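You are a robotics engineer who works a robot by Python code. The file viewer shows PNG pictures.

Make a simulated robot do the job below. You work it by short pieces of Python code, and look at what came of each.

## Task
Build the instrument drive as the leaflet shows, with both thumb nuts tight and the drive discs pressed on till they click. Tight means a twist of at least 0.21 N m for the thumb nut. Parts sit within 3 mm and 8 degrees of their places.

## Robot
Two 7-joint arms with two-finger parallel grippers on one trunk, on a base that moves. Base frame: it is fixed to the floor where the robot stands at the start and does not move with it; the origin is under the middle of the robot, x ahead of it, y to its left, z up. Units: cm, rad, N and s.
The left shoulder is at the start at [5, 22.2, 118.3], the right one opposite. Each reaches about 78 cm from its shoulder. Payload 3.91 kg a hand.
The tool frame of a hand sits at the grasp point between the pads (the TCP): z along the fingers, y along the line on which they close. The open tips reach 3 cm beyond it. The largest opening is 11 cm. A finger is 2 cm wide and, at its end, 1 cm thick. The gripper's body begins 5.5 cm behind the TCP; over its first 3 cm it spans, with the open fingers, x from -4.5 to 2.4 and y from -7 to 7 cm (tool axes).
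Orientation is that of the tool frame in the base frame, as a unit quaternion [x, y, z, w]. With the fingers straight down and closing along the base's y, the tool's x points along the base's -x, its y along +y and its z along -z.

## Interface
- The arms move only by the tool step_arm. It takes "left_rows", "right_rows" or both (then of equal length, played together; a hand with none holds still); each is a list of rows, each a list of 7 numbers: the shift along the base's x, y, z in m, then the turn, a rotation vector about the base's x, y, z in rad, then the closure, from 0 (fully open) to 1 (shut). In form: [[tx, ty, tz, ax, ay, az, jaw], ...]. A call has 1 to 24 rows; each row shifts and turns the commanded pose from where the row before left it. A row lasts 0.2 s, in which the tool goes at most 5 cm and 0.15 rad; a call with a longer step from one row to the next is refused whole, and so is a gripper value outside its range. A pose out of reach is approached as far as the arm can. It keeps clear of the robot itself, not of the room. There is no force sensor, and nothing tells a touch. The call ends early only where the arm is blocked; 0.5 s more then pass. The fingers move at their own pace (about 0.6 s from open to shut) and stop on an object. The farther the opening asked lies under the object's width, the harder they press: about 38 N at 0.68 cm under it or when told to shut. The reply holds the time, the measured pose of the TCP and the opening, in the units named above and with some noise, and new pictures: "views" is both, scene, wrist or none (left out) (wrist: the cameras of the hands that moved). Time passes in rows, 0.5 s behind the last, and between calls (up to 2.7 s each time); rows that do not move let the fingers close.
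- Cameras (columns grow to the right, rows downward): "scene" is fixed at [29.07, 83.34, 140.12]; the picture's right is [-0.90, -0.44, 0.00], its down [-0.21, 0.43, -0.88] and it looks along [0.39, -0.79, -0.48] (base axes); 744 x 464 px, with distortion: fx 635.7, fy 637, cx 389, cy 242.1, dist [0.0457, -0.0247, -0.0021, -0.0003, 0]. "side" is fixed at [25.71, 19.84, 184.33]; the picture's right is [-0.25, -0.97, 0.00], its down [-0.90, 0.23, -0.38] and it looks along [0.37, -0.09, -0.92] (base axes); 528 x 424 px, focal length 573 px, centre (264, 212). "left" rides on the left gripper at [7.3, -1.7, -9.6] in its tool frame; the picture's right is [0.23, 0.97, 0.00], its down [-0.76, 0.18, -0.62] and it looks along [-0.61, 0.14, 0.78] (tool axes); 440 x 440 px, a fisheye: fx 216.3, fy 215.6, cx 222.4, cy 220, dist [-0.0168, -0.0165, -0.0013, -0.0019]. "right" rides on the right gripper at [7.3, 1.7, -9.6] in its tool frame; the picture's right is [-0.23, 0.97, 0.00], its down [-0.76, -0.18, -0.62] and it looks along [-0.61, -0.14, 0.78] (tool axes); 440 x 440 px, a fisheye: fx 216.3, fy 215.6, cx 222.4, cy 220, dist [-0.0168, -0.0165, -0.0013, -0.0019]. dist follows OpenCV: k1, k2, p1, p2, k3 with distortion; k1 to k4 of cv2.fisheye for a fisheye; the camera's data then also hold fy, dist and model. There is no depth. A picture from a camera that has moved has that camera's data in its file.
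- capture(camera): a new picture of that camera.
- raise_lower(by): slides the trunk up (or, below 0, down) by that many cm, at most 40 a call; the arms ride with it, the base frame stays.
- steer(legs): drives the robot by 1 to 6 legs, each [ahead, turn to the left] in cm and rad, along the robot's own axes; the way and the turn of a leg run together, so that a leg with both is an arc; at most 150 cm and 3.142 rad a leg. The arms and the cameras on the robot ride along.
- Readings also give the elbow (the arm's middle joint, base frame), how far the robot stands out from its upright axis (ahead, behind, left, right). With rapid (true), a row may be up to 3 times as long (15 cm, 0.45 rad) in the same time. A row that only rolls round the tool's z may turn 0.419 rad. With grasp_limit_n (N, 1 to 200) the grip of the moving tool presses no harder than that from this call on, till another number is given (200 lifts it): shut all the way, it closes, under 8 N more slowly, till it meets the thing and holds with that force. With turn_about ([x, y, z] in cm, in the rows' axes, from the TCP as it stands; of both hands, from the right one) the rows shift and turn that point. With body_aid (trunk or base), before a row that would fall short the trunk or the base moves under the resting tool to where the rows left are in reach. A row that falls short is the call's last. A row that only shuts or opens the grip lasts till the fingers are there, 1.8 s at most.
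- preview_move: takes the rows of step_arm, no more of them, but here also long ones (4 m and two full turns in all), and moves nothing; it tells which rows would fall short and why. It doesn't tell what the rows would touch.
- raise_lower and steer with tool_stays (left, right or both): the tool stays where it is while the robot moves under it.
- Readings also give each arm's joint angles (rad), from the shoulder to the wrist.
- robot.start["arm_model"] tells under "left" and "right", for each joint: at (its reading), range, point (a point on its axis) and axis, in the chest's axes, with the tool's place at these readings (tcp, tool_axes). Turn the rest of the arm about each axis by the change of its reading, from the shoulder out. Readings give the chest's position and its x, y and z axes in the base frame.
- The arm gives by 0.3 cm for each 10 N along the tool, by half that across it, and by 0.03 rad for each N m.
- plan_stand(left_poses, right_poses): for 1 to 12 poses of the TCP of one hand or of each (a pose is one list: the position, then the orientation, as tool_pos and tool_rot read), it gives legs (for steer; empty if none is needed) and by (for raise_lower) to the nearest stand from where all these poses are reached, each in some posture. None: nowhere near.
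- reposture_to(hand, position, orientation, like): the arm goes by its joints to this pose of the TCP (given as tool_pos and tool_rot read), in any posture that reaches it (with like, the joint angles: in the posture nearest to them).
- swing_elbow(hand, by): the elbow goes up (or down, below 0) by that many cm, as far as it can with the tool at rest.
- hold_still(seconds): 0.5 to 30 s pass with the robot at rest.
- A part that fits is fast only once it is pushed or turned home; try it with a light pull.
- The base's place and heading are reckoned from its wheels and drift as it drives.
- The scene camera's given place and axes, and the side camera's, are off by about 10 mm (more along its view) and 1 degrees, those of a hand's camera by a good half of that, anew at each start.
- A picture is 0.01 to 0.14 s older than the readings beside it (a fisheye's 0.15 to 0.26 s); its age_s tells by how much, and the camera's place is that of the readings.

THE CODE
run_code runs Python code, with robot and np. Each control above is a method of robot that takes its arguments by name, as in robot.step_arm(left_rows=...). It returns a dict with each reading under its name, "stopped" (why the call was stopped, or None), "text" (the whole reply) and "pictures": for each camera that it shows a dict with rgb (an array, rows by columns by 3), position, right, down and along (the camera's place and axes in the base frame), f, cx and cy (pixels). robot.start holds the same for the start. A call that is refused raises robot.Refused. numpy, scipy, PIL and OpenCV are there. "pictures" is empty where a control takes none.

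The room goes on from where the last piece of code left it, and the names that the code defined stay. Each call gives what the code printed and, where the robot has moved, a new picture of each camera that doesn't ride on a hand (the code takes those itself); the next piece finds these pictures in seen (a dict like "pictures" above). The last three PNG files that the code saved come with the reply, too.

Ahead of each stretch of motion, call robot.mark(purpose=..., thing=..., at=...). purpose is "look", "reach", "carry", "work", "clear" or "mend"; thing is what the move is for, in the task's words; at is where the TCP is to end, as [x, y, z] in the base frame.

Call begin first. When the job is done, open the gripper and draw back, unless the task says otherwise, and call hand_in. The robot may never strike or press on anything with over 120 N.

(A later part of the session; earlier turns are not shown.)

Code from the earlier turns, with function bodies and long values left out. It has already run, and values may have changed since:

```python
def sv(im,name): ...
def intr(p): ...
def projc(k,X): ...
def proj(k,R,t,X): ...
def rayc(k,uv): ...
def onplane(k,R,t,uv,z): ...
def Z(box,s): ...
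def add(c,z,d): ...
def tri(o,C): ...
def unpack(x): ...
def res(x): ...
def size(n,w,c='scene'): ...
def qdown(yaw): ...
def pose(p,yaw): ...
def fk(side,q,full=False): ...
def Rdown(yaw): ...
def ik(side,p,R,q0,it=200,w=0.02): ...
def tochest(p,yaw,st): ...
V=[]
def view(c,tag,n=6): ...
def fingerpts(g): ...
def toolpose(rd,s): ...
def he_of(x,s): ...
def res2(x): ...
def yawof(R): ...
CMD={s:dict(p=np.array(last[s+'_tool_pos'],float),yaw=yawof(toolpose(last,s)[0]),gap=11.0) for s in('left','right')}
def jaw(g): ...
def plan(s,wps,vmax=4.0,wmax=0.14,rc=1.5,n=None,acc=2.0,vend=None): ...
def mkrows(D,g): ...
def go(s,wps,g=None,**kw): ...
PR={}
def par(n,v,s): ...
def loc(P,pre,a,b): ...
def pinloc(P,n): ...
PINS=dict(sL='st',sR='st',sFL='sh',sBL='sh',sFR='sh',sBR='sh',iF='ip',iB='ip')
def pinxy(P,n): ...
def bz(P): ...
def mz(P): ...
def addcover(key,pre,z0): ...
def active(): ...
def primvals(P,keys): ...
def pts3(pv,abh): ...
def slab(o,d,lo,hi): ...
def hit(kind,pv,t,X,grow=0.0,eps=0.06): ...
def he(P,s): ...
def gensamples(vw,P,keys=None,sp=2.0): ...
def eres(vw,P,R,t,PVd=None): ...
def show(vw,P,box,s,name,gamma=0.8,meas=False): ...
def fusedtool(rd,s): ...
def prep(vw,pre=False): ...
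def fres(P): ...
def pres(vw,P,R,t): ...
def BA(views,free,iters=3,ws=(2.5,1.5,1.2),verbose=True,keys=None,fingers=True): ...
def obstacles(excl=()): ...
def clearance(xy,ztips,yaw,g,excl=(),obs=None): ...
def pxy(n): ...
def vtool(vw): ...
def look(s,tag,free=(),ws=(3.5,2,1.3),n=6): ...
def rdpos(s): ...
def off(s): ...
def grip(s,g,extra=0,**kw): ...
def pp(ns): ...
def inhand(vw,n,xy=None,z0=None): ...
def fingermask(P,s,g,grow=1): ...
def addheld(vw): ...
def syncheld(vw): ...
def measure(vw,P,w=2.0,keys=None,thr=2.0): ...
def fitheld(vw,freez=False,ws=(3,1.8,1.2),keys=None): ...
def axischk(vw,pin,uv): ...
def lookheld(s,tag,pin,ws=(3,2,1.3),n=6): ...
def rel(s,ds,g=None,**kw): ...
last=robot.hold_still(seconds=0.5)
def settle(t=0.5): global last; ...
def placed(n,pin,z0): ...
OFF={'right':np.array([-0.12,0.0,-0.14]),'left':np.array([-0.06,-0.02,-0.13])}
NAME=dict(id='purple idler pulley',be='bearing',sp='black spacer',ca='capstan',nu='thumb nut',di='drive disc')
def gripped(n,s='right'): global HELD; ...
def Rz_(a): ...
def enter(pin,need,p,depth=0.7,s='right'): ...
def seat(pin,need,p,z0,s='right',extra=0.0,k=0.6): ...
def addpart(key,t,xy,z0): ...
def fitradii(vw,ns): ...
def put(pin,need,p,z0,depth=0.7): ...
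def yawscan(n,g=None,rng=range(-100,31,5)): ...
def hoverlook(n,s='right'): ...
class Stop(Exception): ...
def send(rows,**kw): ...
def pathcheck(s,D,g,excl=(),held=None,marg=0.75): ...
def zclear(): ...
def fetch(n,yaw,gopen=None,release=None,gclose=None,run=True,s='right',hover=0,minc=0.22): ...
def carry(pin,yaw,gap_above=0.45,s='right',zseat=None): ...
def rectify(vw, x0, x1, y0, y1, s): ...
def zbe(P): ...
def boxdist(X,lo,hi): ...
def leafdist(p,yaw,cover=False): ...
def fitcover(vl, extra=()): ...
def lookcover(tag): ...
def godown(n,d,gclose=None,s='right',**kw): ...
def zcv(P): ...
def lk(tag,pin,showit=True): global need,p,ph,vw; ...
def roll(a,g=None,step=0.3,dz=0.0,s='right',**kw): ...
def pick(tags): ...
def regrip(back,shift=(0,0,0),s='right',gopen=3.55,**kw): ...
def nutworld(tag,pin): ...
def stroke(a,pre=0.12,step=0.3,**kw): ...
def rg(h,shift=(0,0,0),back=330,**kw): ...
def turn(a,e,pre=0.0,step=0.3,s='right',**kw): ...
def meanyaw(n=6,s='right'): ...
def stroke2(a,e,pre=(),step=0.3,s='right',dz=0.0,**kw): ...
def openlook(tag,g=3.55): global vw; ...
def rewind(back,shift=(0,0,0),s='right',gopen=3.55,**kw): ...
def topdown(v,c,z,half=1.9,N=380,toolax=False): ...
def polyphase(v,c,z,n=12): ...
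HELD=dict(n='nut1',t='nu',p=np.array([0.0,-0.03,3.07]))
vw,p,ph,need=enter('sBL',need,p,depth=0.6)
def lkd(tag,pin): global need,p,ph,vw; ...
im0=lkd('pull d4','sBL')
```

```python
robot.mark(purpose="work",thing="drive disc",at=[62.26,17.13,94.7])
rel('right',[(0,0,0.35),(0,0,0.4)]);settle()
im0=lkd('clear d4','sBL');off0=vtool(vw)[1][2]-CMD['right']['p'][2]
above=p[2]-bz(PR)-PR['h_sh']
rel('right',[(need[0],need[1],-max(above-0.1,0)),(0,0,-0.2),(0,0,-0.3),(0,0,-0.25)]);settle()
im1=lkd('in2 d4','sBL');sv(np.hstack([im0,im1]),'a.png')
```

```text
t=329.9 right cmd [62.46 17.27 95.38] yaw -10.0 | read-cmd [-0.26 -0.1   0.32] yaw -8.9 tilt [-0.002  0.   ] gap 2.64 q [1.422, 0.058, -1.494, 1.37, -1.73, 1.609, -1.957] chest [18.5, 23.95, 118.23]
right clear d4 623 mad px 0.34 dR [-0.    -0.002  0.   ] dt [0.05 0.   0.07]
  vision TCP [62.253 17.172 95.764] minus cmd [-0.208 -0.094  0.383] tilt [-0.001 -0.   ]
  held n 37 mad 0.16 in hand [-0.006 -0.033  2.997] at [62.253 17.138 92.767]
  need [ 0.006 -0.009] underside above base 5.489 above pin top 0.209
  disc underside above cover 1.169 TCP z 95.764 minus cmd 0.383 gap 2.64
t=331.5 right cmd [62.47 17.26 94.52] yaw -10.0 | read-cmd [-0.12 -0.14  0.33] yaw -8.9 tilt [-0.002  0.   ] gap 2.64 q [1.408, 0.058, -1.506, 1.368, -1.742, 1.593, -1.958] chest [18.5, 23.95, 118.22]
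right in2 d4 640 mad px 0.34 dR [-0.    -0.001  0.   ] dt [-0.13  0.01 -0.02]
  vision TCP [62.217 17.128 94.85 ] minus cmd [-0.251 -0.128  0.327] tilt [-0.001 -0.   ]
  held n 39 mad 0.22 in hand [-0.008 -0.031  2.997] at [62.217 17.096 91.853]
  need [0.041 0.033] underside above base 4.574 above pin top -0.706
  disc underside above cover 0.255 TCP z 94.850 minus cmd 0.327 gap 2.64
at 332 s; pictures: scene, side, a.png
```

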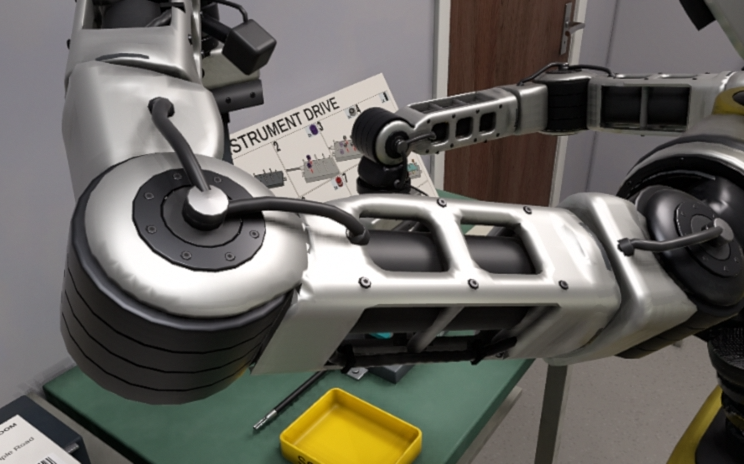

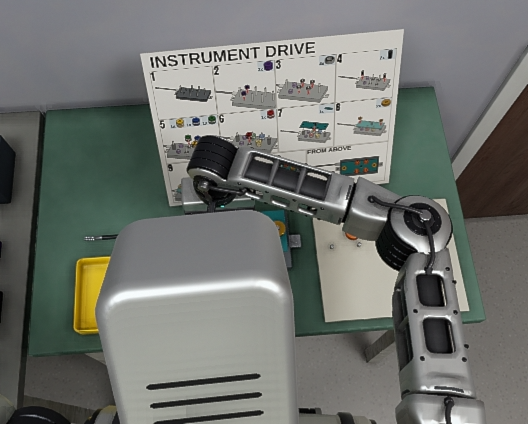

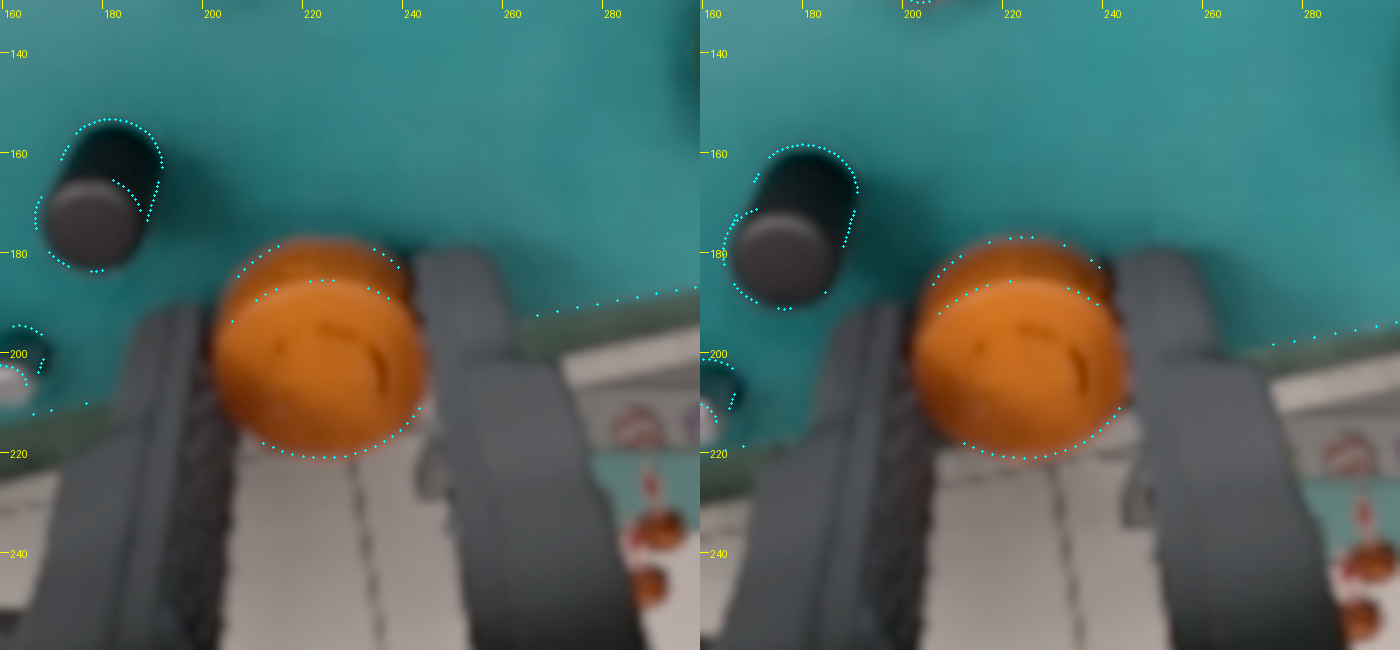

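```python
rel('right',[(0.02,0.02,-0.2)]);settle()
im0=lkd('feel d4','sBL')
rel('right',[(0,0,-0.3),(0,0,-0.3),(0,0,-0.2)]);settle()
im1=lkd('press3 d4','sBL');sv(np.hstack([im0,im1]),'a.png')
```

```text
t=332.7 right cmd [62.49 17.28 94.32] yaw -10.0 | read-cmd [-0.14 -0.18  0.42] yaw -8.9 tilt [-0.002  0.   ] gap 2.64 q [1.408, 0.054, -1.506, 1.361, -1.742, 1.592, -1.962] chest [18.47, 23.95, 118.23]
right feel d4 633 mad px 0.33 dR [ 0.002 -0.001  0.   ] dt [-0.07  0.06  0.06]
  vision TCP [62.265 17.161 94.797] minus cmd [-0.222 -0.115  0.474] tilt [ 0.001 -0.   ]
  held n 37 mad 0.33 in hand [-0.005 -0.033  2.997] at [62.266 17.127 91.8  ]
  need [-0.008  0.002] underside above base 4.522 above pin top -0.758
  disc underside above cover 0.202 TCP z 94.797 minus cmd 0.474 gap 2.64
t=333.9 right cmd [62.49 17.28 93.52] yaw -10.0 | read-cmd [-0.25  0.    1.22] yaw -8.9 tilt [0.    0.002] gap 2.64 q [1.405, 0.056, -1.508, 1.363, -1.744, 1.587, -1.962] chest [18.41, 24.02, 118.25]
right press3 d4 634 mad px 0.32 dR [ 0.002 -0.002 -0.001] dt [-0.02 -0.12 -0.03]
  vision TCP [62.221 17.164 94.707] minus cmd [-0.267 -0.112  1.185] tilt [0.002 0.002]
  held n 38 mad 0.27 in hand [-0.005 -0.04   2.997] at [62.225 17.13  91.71 ]
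  need [ 0.034 -0.001] underside above base 4.432 above pin top -0.848
  disc underside above cover 0.112 TCP z 94.707 minus cmd 1.185 gap 2.64
at 334 s; pictures: scene, side, a.png
```

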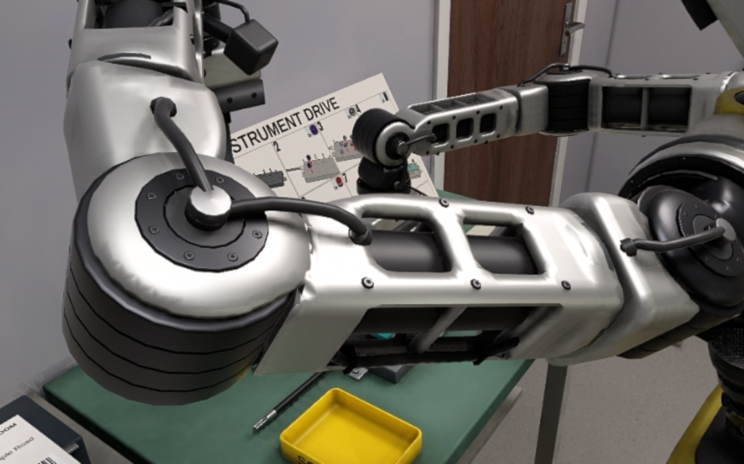

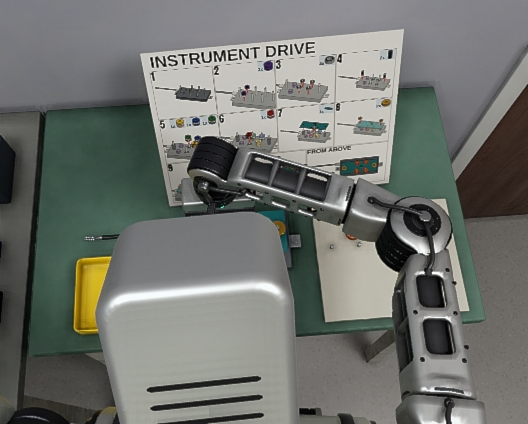

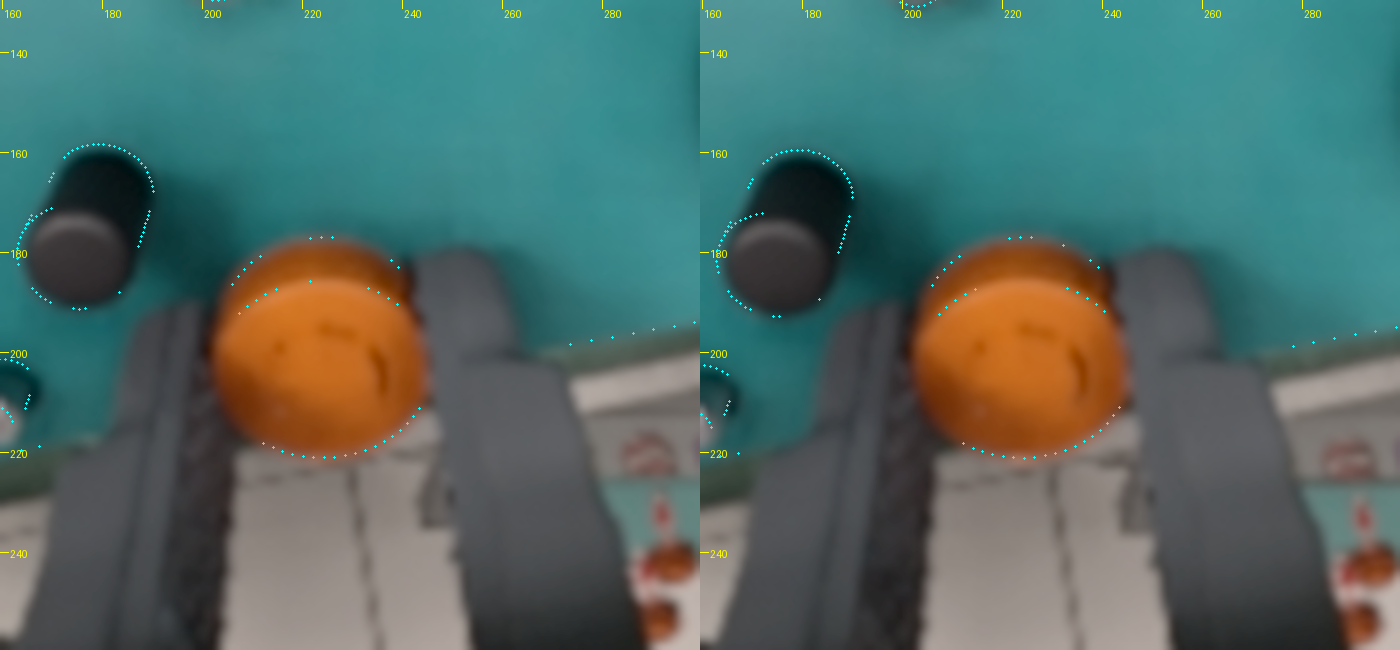

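```python
rel('right',[(0,0,0.5),(0,0,0.3),(0,0,0.13)]);settle()
im0=lkd('pull2 d4','sBL');sv(im0,'a.png');zp=vtool(vw)[1][2]
```

```text
t=335.2 right cmd [62.49 17.28 94.45] yaw -10.0 | read-cmd [-0.24  0.    0.29] yaw -8.9 tilt [-0.002  0.   ] gap 2.64 q [1.407, 0.058, -1.508, 1.365, -1.74, 1.59, -1.96] chest [18.52, 24.01, 118.2]
right pull2 d4 632 mad px 0.33 dR [ 0.002  0.001 -0.001] dt [-0.02 -0.12 -0.03]
  vision TCP [62.228 17.164 94.714] minus cmd [-0.259 -0.113  0.262] tilt [-0.001  0.002]
  held n 39 mad 0.25 in hand [-0.009 -0.041  2.997] at [62.227 17.126 91.717]
  need [0.032 0.003] underside above base 4.439 above pin top -0.841
  disc underside above cover 0.119 TCP z 94.714 minus cmd 0.262 gap 2.64
at 336 s; pictures: scene, side, a.png
```

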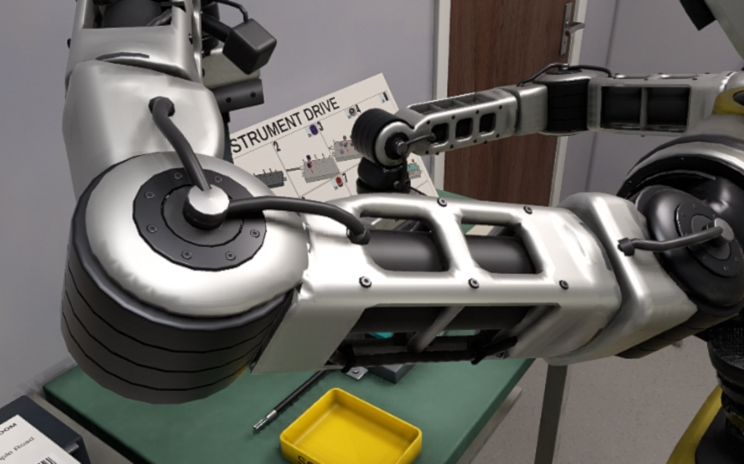

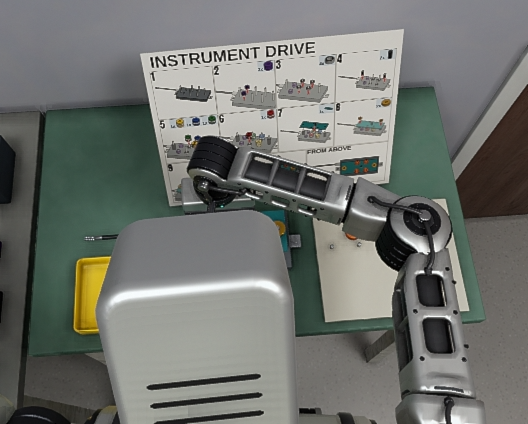

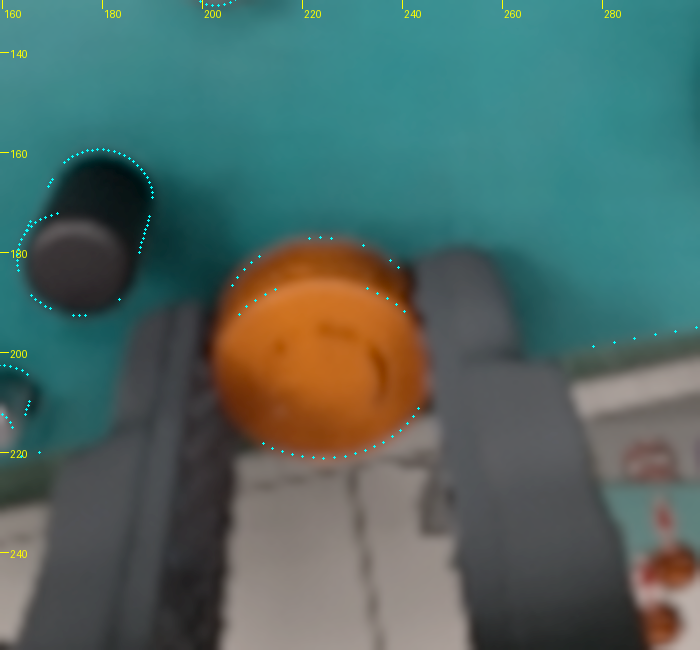

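```python
def letgo(n,pin,g=3.45):
    global vw
    zp=vtool(vw)[1][2];zd=p[2];par('z'+n,zd-zcv(PR),0.2)
    placed(n,pin,lambda P,n=n:zcv(P)+P['z'+n])
    robot.mark(purpose="clear",thing="drive disc",at=[float(p[0]),float(p[1]),99.0])
    grip('right',g);settle()
    vw=view('right','open '+n);prep(vw);vw['cmd']=CMD['right']['p'].copy();BA([vw],['z'+n],ws=(3,2,1.3),fingers=False);Rt,tt=vtool(vw)
    print('hand rose %.3f cm = %.1f N; disc underside above cover %.3f (held %.3f); TCP-cmd'%(tt[2]-zp,(tt[2]-zp)/0.03,PR['z'+n],zd-zcv(PR)),(tt-vw['cmd']).round(3))
    return show(vw,PR,(160,130,300,260),5,None,gamma=0.7)
im=letgo('d4','sBL');sv(im,'a.png')
```

```text
t=336.3 right cmd [62.49 17.28 94.45] yaw -10.0 | read-cmd [-0.16 -0.19  0.33] yaw -8.7 tilt [0.    0.002] gap 3.47 q [1.408, 0.056, -1.506, 1.361, -1.738, 1.59, -1.967] chest [18.54, 24.02, 118.22]
right open d4 688 mad px 0.32 dR [ 0.     0.001 -0.001] dt [0.01 0.12 0.04]
hand rose 0.104 cm = 3.5 N; disc underside above cover 0.067 (held 0.119); TCP-cmd [-0.154 -0.065  0.366]
at 337 s; pictures: scene, side, a.png
```

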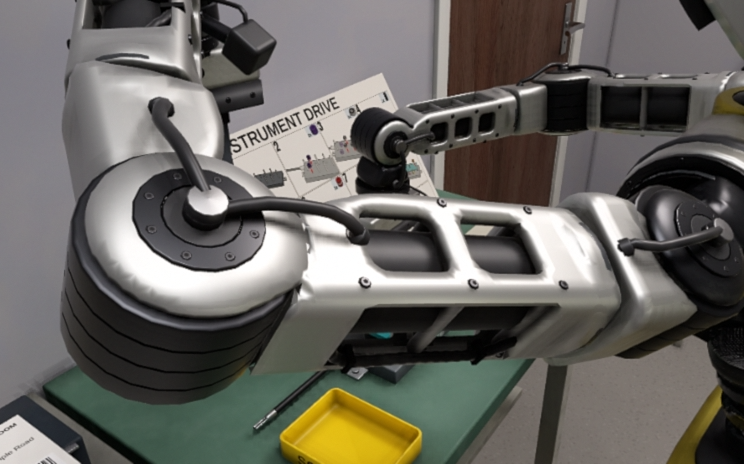

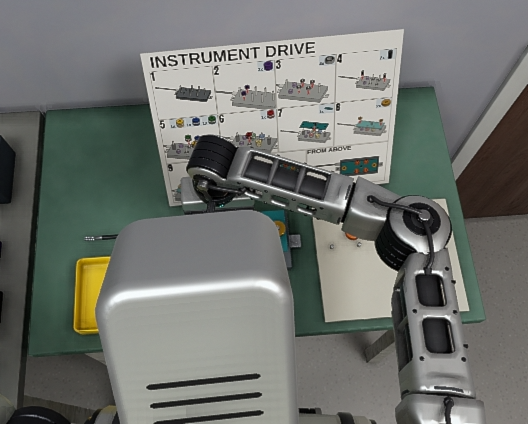

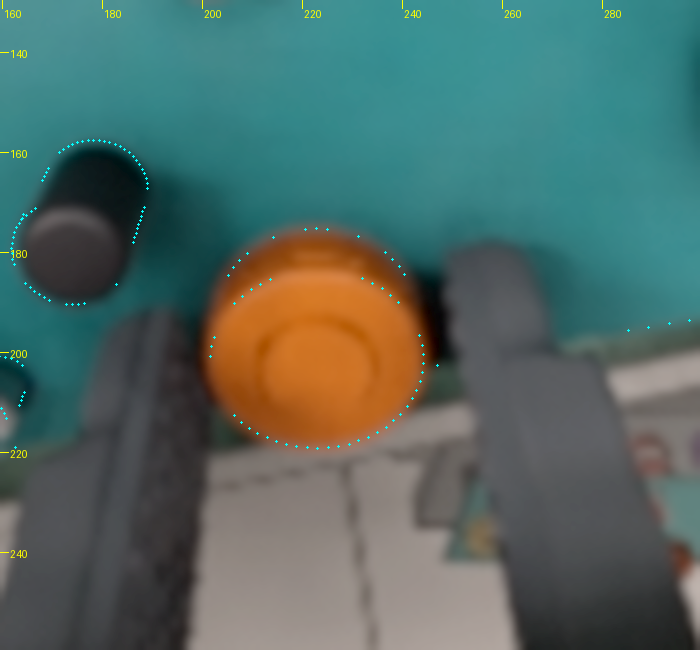

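```python
OFF['right']=np.array([-0.19,-0.1,0.33])
fetch('d3',np.radians(0),gopen=3.7,gclose=1.9)
vw=gripped('d3');sv(show(vw,PR,(160,130,300,260),5,None,gamma=0.7),'a.png');print(last['right_finger_gap'],HELD)
```

```text
rows 12 exit (0.3, 'Pd4', array([62.3 , 17.18, 94.78, -0.17,  3.45])) entry (0.41, 'd3', array([56.51, -5.8 , 90.57, -0.  ,  3.7 ]))
t=340.1 right cmd [56.68 -5.77 88.56] yaw 0.0 | read-cmd [-0.19 -0.28  0.38] yaw 1.1 tilt [ 0.    -0.004] gap 2.66 q [1.278, 0.754, -1.518, 1.726, -1.808, 1.457, -2.457] chest [18.53, 24.02, 118.22]
right grip d3 369 mad px 0.15 dR [ 0.002 -0.001 -0.001] dt [-0.11  0.05  0.02]
  vision TCP minus cmd [-0.299 -0.233  0.402] tilt [ 0.001 -0.003] map in hand [-0.11   0.138  3.064]
  held n 54 mad 0.23 in hand [-0.144 -0.042  3.064] at [56.53  -6.052 85.897]
2.66 {'n': 'd3', 't': 'di', 'p': array([-0.144, -0.042,  3.064])}
at 341 s; pictures: scene, side, a.png
```

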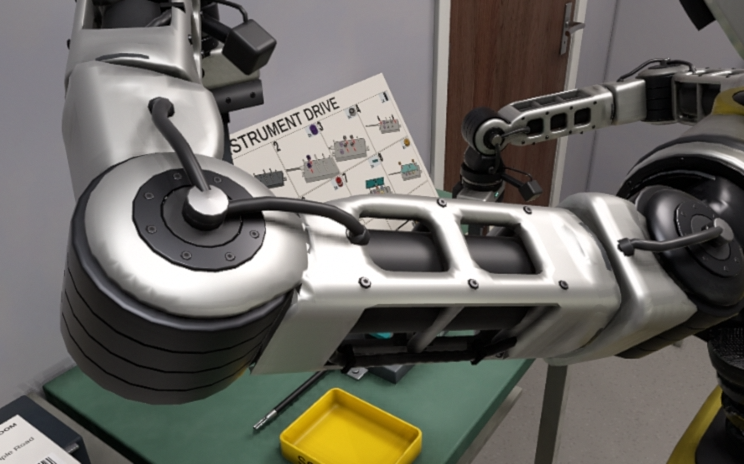

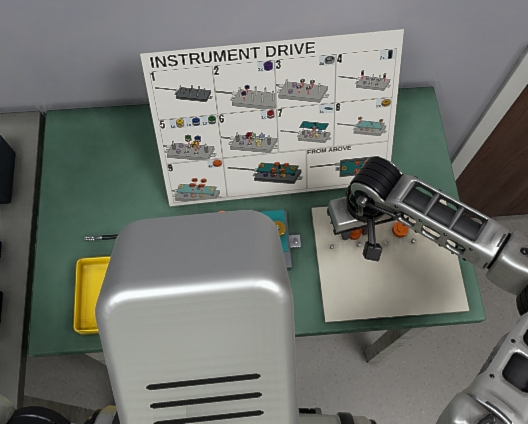

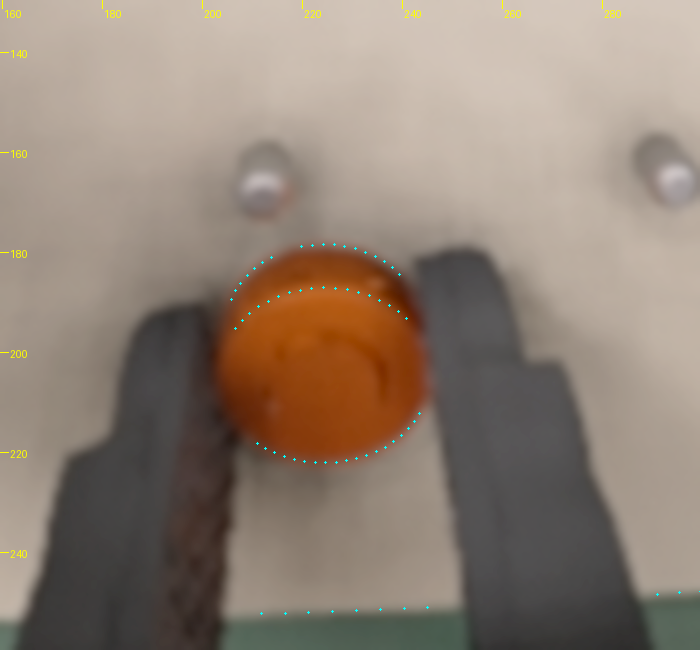

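```python
OFF['right']=np.array([-0.2,-0.12,0.36])
vw,p,ph,need=carry('sBR',np.radians(-10),zseat=zcv(PR)+0.1)
sv(show(vw,PR,(140,110,320,270),5,None,gamma=0.7),'a.png')
```

```text
rows 10 (0.61, 'peg4(held)', array([56.48, -5.89, 90.1 ,  0.  ,  2.45]))
t=343.2 right cmd [61.56 12.56 95.71] yaw -10.0 | read-cmd [-0.31  0.02  0.25] yaw -8.7 tilt [0. 0.] gap 2.66 q [1.417, 0.206, -1.478, 1.499, -1.726, 1.621, -1.986] chest [18.54, 24.02, 118.22]
right hov d3 664 mad px 0.27 dR [0.    0.    0.002] dt [ 0.04 -0.01  0.07]
  vision TCP [61.277 12.561 96.027] minus cmd [-0.285  0.003  0.315] tilt [-0.  0.]
  held n 38 mad 0.27 in hand [-0.141 -0.044  3.064] at [61.409 12.497 92.963]
  need [ 0.088 -0.125] underside above base 5.685 above pin top 0.405
at 344 s; pictures: scene, side, a.png
```

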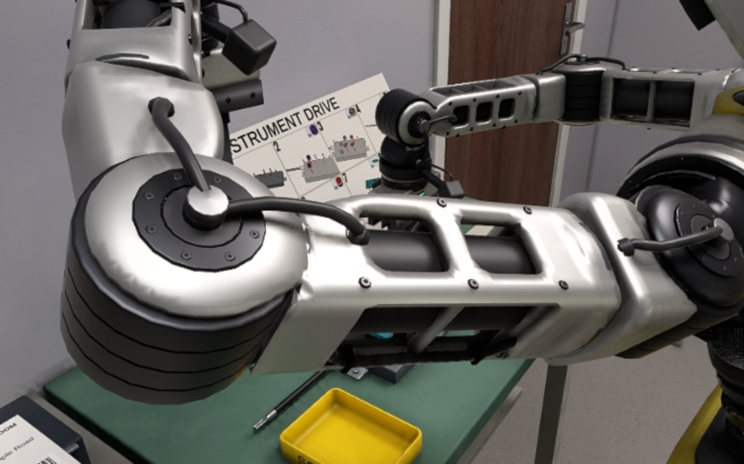

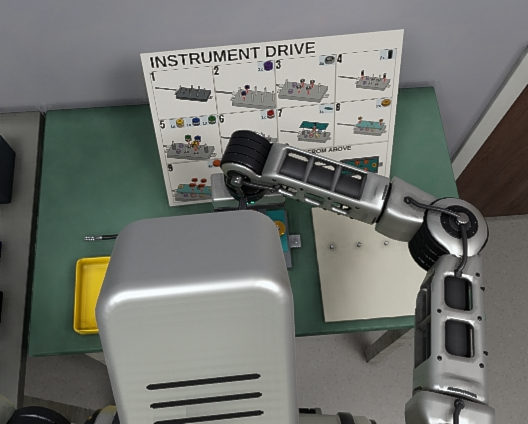

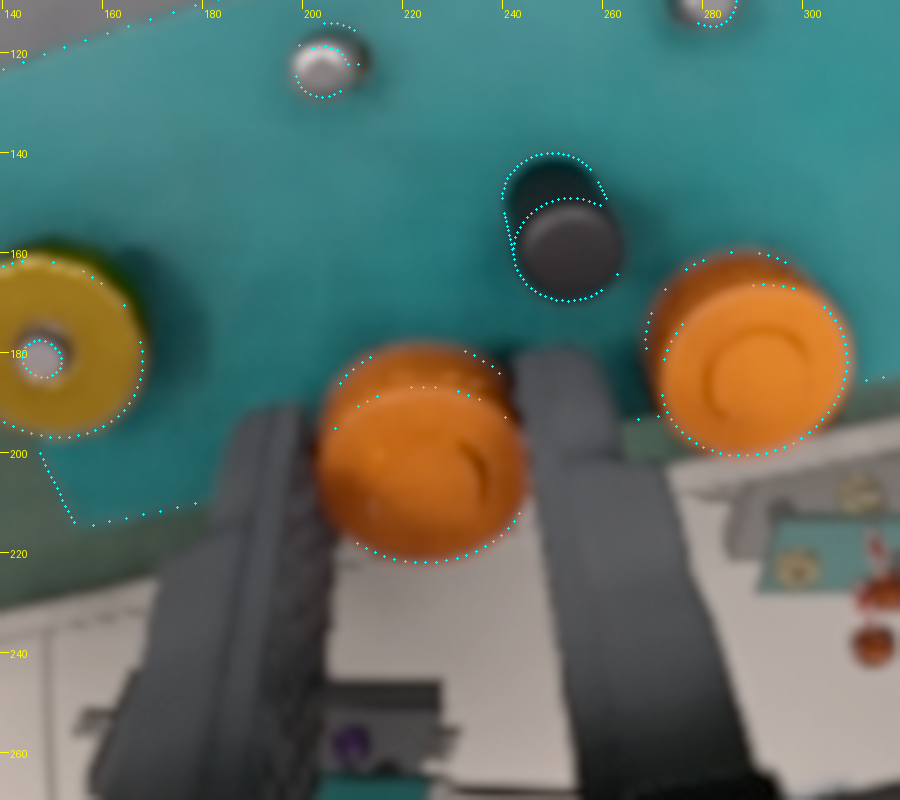

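```python
def pressdisc(n,pin):
    global vw,p,ph,need,offfree
    HELD['p']=ph.copy();pz=p[2];above=p[2]-bz(PR)-PR['h_sh']
    vw,p,ph,need=enter(pin,need,p,depth=0.58);im0=show(vw,PR,(160,130,300,260),5,None,gamma=0.7)
    offfree=vtool(vw)[1][2]-CMD['right']['p'][2];h=p[2]-zcv(PR);print('underside above cover %.3f, free offset %.3f'%(h,offfree))
    if not((pz-p[2])>above+0.58-0.18 and np.linalg.norm((ph-HELD['p'])[:2])<0.1):
        sv(im0,'a.png');print('NOT ON');return False
    robot.mark(purpose="work",thing="drive disc",at=[float(p[0]),float(p[1]),float(zcv(PR)+0.11+ph[2])])
    dz=h-0.11+0.68
    rel('right',[(0.5*need[0],0.5*need[1],-0.25*dz),(0,0,-0.3*dz),(0,0,-0.27*dz),(0,0,-0.18*dz)]);settle()
    im1=lkd('press '+n,pin);sv(np.hstack([im0,im1]),'a.png');return True
ok=pressdisc('d3','sBR')
```

```text
t=345.0 right cmd [61.65 12.43 94.73] yaw -10.0 | read-cmd [-0.22 -0.22  0.34] yaw -8.7 tilt [-0.002  0.   ] gap 2.66 q [1.401, 0.209, -1.489, 1.491, -1.738, 1.604, -1.997] chest [18.54, 24.02, 118.21]
right in d3 675 mad px 0.28 dR [ 0.001 -0.001  0.001] dt [-0.03  0.18  0.  ]
  vision TCP [61.4   12.385 95.08 ] minus cmd [-0.25  -0.047  0.352] tilt [-0.001  0.001]
  held n 42 mad 0.26 in hand [-0.135 -0.049  3.064] at [61.523 12.319 92.016]
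  need [-0.026  0.053] underside above base 4.737 above pin top -0.543
  went down 0.947 of 0.985
underside above cover 0.418, free offset 0.352
t=346.5 right cmd [61.64 12.46 93.74] yaw -10.0 | read-cmd [-0.43 -0.11  0.89] yaw -8.6 tilt [0.002 0.004] gap 2.66 q [1.395, 0.209, -1.492, 1.489, -1.745, 1.593, -1.998] chest [18.44, 24.22, 118.23]
right press d3 692 mad px 0.32 dR [-0. -0. -0.] dt [0.15 0.06 0.07]
  vision TCP [61.361 12.413 94.703] minus cmd [-0.276 -0.046  0.963] tilt [0.003 0.004]
  held n 38 mad 0.35 in hand [-0.141 -0.065  3.064] at [61.498 12.339 91.639]
  need [-0.002  0.033] underside above base 4.361 above pin top -0.919
  disc underside above cover 0.041 TCP z 94.703 minus cmd 0.963 gap 2.66
at 347 s; pictures: scene, side, a.png
```

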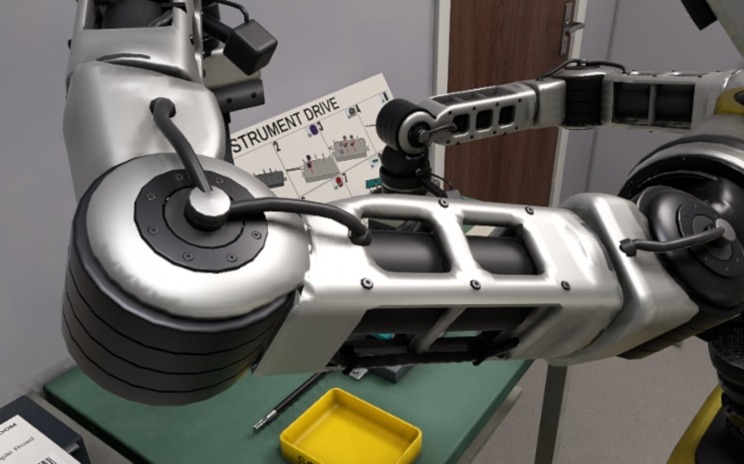

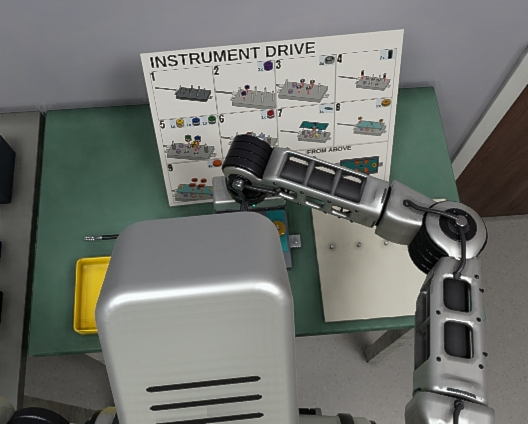

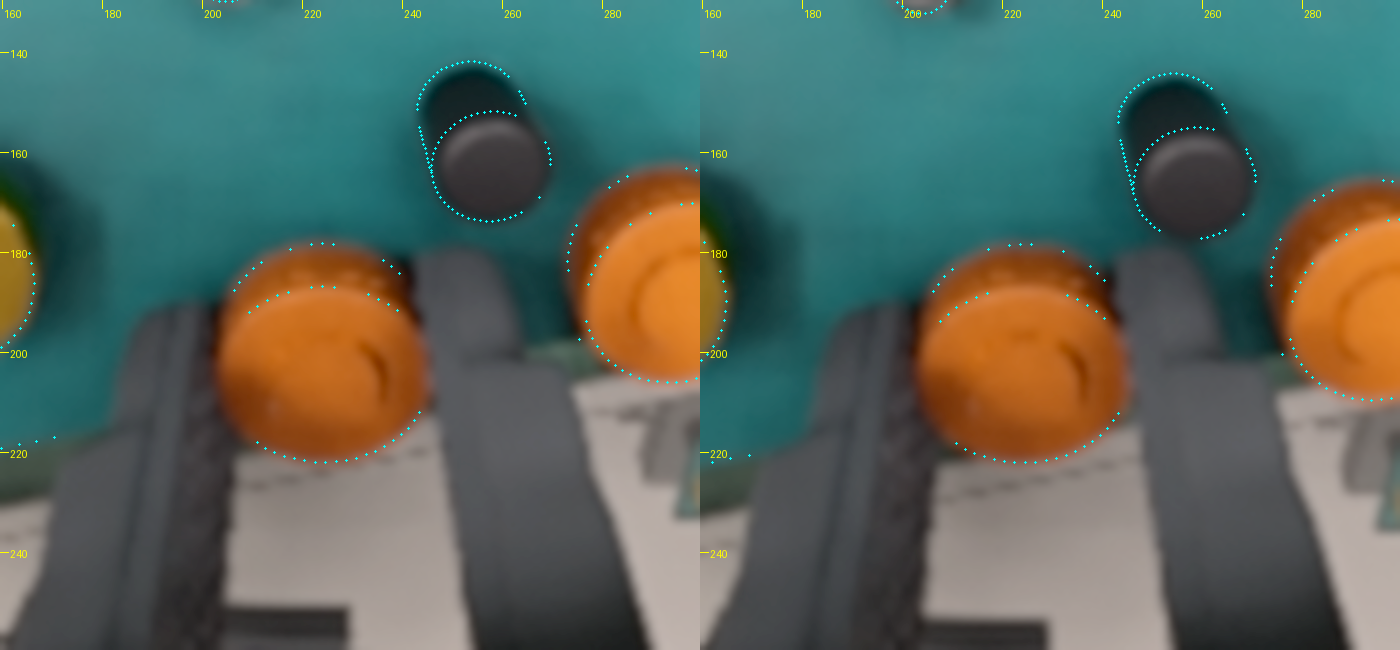

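```python
def pulltest(n,pin,pull=0.11):
    zt=vtool(vw)[1][2];up=zt-CMD['right']['p'][2]-offfree+pull
    rel('right',[(0,0,0.52*up),(0,0,0.33*up),(0,0,0.15*up)]);settle()
    im0=lkd('pull '+n,pin);rose=vtool(vw)[1][2]-zt;print('came up %.3f'%rose)
    if rose>0.05: sv(im0,'a.png');print('CAME UP');return False
    im1=letgo(n,pin);sv(np.hstack([im0,im1]),'a.png');return True
ok=pulltest('d3','sBR')
for n in ('d1','d2'): yawscan(n,3.6)
```

```text
t=347.9 right cmd [61.64 12.46 94.46] yaw -10.0 | read-cmd [-0.42 -0.11  0.17] yaw -8.6 tilt [0.    0.004] gap 2.66 q [1.396, 0.211, -1.492, 1.492, -1.744, 1.593, -1.995] chest [18.44, 24.04, 118.24]
right pull d3 688 mad px 0.29 dR [ 0. -0. -0.] dt [0.15 0.06 0.08]
  vision TCP [61.367 12.41  94.706] minus cmd [-0.27  -0.049  0.246] tilt [0.    0.004]
  held n 39 mad 0.26 in hand [-0.143 -0.061  3.064] at [61.5   12.341 91.642]
  need [-0.004  0.031] underside above base 4.363 above pin top -0.916
  disc underside above cover 0.044 TCP z 94.706 minus cmd 0.246 gap 2.66
came up 0.003
t=349.1 right cmd [61.64 12.46 94.46] yaw -10.0 | read-cmd [-0.18 -0.28  0.28] yaw -8.6 tilt [0.    0.004] gap 3.47 q [1.396, 0.213, -1.491, 1.491, -1.742, 1.595, -2.0] chest [18.44, 24.02, 118.26]
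right open d3 738 mad px 0.29 dR [ 0.     0.001 -0.   ] dt [-0.02  0.11  0.07]
hand rose 0.100 cm = 3.3 N; disc underside above cover 0.077 (held 0.044); TCP-cmd [-0.191 -0.198  0.345]
d1 -100:0.6 -95:0.7 -90:0.9 -85:1.0 -80:1.2 -75:1.2 -70:1.2 -65:1.1 -60:1.1 -55:1.2 -50:1.2 -45:1.0 -40:0.9 -35:0.7 -30:0.6 -25:0.5 -20:0.3 -15:0.2 -10:0.1 -5:0.1 0:-0.0 5:-0.1 10:-0.1 15:-0.1 20:-0.2 25:-0.2 30:-0.2
d2 -100:0.6 -95:0.4 -90:0.2 -85:-0.1 -80:-0.3 -75:-0.3 -70:-0.3 -65:-0.3 -60:-0.3 -55:-0.3 -50:-0.3 -45:-0.3 -40:-0.3 -35:-0.2 -30:0.0 -25:0.2 -20:0.4 -15:0.6 -10:0.8 -5:0.7 0:0.6 5:0.5 10:0.6 15:0.6 20:0.7 25:0.7 30:0.7
at 350 s; pictures: scene, side, a.png
```

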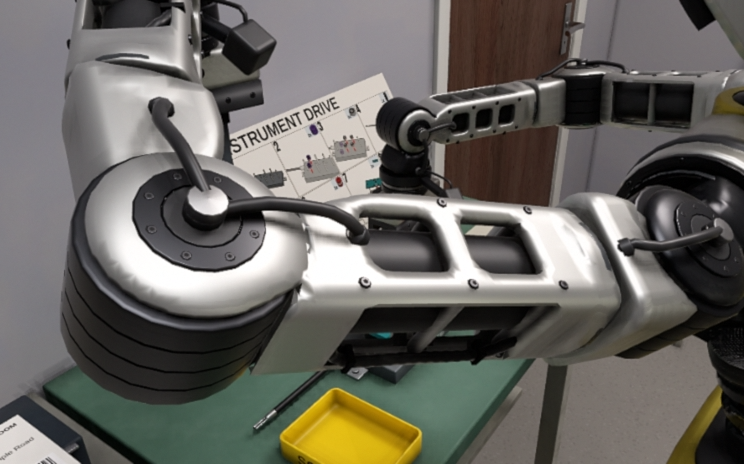

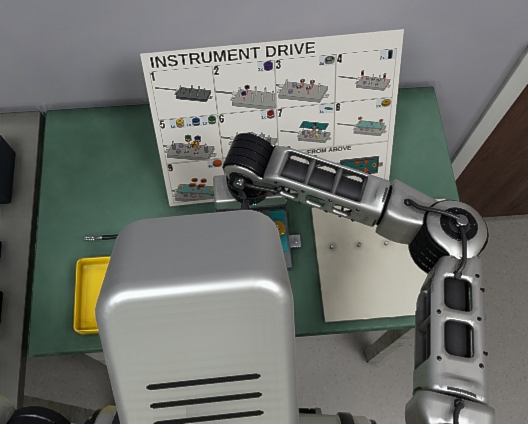

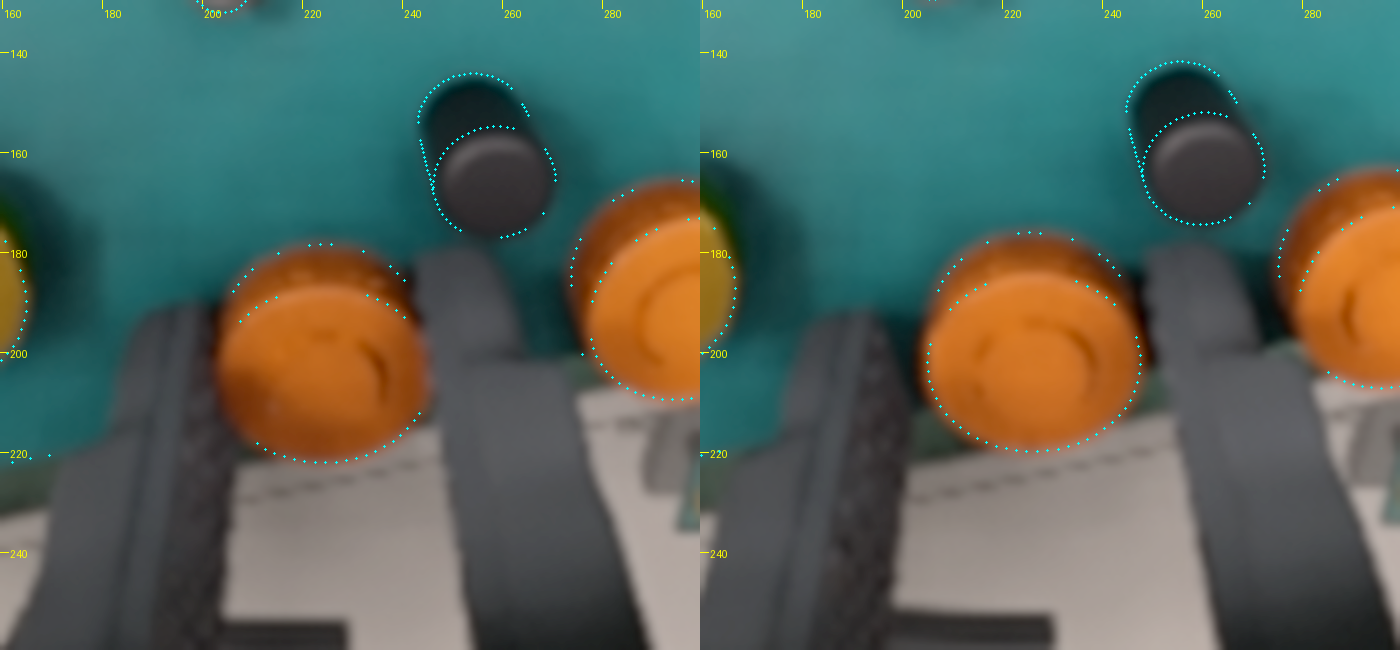

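```python
OFF['right']=np.array([-0.23,-0.19,0.37])
fetch('d1',np.radians(-53),gopen=3.75,gclose=1.9,minc=0.15)
vw=gripped('d1');sv(show(vw,PR,(160,130,300,260),5,None,gamma=0.7),'a.png');print(last['right_finger_gap'],HELD)
```

```text
rows 15 exit (0.18, 'Pd3', array([61.4 , 12.21, 96.28, -0.18,  3.45])) entry (0.46, 'd1', array([ 56.11, -20.18,  90.54,  -0.92,   3.75]))
t=353.8 right cmd [ 56.33 -20.06  88.52] yaw -53.0 | read-cmd [-0.16 -0.32  0.41] yaw -51.6 tilt [-0.005  0.003] gap 2.64 q [1.272, 0.948, -1.47, 1.484, -1.73, 1.419, -1.979] chest [18.53, 24.09, 118.26]
right grip d1 157 mad px 0.16 dR [-0.005  0.002 -0.001] dt [ 0.16  0.04 -0.13]
  vision TCP minus cmd [ 0.025 -0.296  0.286] tilt [-0.008 -0.002] map in hand [ 0.234 -0.112  2.909]
  held n 46 mad 0.16 in hand [ 0.266 -0.025  2.909] at [ 56.148 -20.168  85.897]
2.64 {'n': 'd1', 't': 'di', 'p': array([ 0.266, -0.025,  2.909])}
at 354 s; pictures: scene, side, a.png
```

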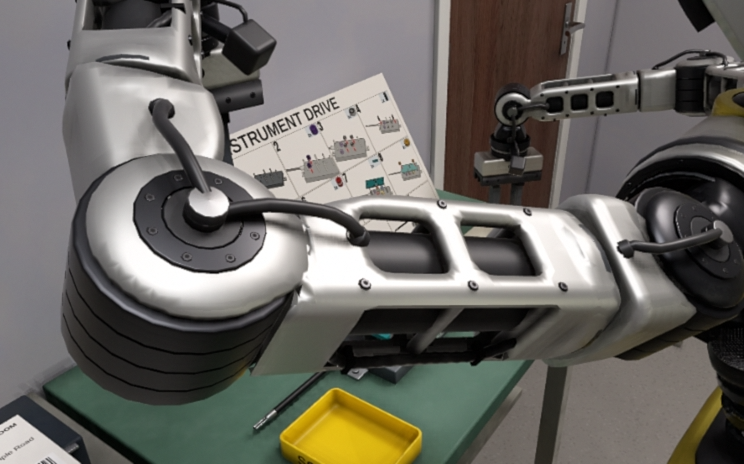

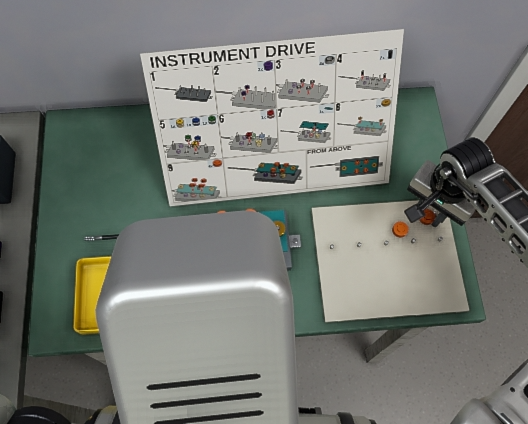

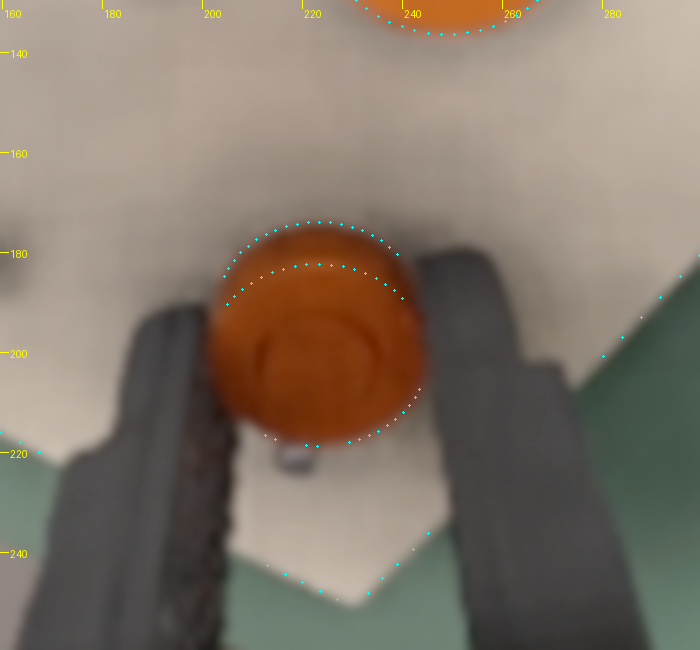

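```python
HELD['p']=np.array([0.228,-0.033,2.975])
OFF['right']=np.array([-0.2,-0.1,0.35])
vw,p,ph,need=carry('sFL',np.radians(-10),zseat=zcv(PR)+0.1)
sv(show(vw,PR,(140,110,320,270),5,None,gamma=0.7),'a.png')
```

```text
rows 16 (0.01, 'peg0(held)', array([ 56.13, -20.16,  88.87,  -0.93,   2.45]))
Traceback (most recent call last):
  File "code137", line 3, in <module>
    vw,p,ph,need=carry('sFL',np.radians(-10),zseat=zcv(PR)+0.1)
                 ~~~~~^^^^^^^^^^^^^^^^^^^^^^^^^^^^^^^^^^^^^^^^^
  File "code53", line 56, in carry
    if c_[0]<0.2: raise Stop('path too close')
                  ^^^^^^^^^^^^^^^^^^^^^^^^^^^^
Stop: path too close
at 354 s; pictures: none, as the robot has not moved
```

```python
pv=primvals(PR,['peg0'])[0];print(np.round(pv,2),np.linalg.norm(pv[:2]-np.array([56.148,-20.168])))
sv(show(V[-1],PR,(120,100,340,300),4,None,gamma=0.7),'a.png')
```

```text
[ 56.8  -21.73   0.     0.33   0.33  85.9   86.9 ] 1.6963156363152703
at 354 s; pictures: a.png
```

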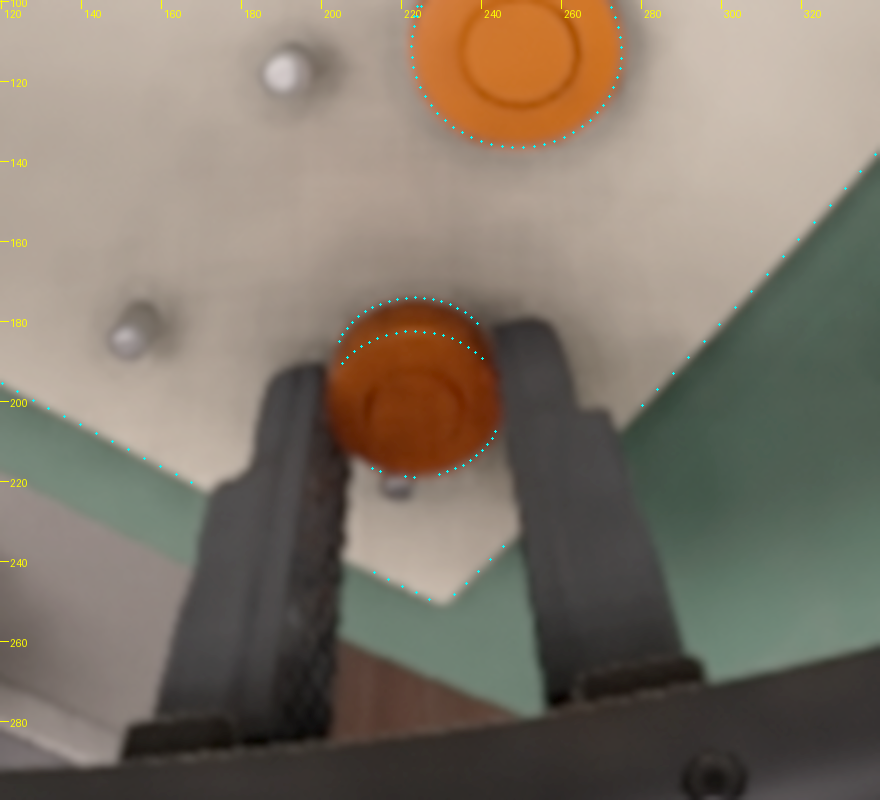

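```python
def carry2(pin,yaw,away=(0,0),gap_above=0.45,s='right',zseat=None,minc=0.0):
    pxy_=np.array(pinxy(PR,pin));ztop=bz(PR)+PR['h_'+PINS[pin]];hp=Rdown(yaw)@HELD['p']
    tg=np.r_[pxy_,ztop+gap_above]-hp-OFF[s];zc=max(zclear()+0.7-hp[2]-OFF[s][2],tg[2]+1.5);p0=CMD[s]['p'].copy()
    D=plan(s,[((p0[0]+away[0],p0[1]+away[1],zc),CMD[s]['yaw']),((tg[0],tg[1],zc),yaw),(tg,yaw)],rc=2.2,vmax=3.6,acc=2.5)
    c_=pathcheck(s,D,CMD[s]['gap']+0.75,held=HELD,marg=0.2,excl=['peg0']);print('rows',len(D),c_,np.round(D[:3],2))
    if c_[0]<0.2: raise Stop('path too close')
    robot.mark(purpose="carry",thing=NAME[HELD['t']]+' onto its shaft',at=[float(tg[0]),float(tg[1]),float((zseat or bz(PR))-hp[2])])
    ok=send({s:mkrows(D,CMD[s]['gap'])});settle()
    return lookheld(s,'hov '+HELD['n'],pin)
vw,p,ph,need=carry2('sFL',np.radians(-10),away=(-0.45,1.1),zseat=zcv(PR)+0.1)
sv(show(vw,PR,(140,110,320,270),5,None,gamma=0.7),'a.png')
```

```text
rows 15 (0.72, 'Qcoverknob', array([57.34, 17.64, 96.46, -0.18,  2.65])) [[-0.06  0.15  1.24  0.  ]
 [-0.13  0.32  2.65  0.  ]
 [-0.17  0.45  3.54  0.  ]]
t=357.6 right cmd [57.55 18.04 95.63] yaw -10.0 | read-cmd [-0.22 -0.21  0.35] yaw -8.8 tilt [-0.002  0.002] gap 2.64 q [1.41, 0.12, -1.494, 1.607, -1.726, 1.632, -1.789] chest [18.54, 24.08, 118.26]
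right hov d1 553 mad px 0.23 dR [ 0.001 -0.001  0.   ] dt [0.03 0.06 0.05]
  vision TCP [57.332 17.882 96.06 ] minus cmd [-0.222 -0.163  0.427] tilt [-0.001  0.003]
  held n 29 mad 0.28 in hand [ 0.246 -0.036  2.975] at [57.081 17.893 93.085]
  need [0.043 0.059] underside above base 5.807 above pin top 0.527
at 358 s; pictures: scene, side, a.png
```

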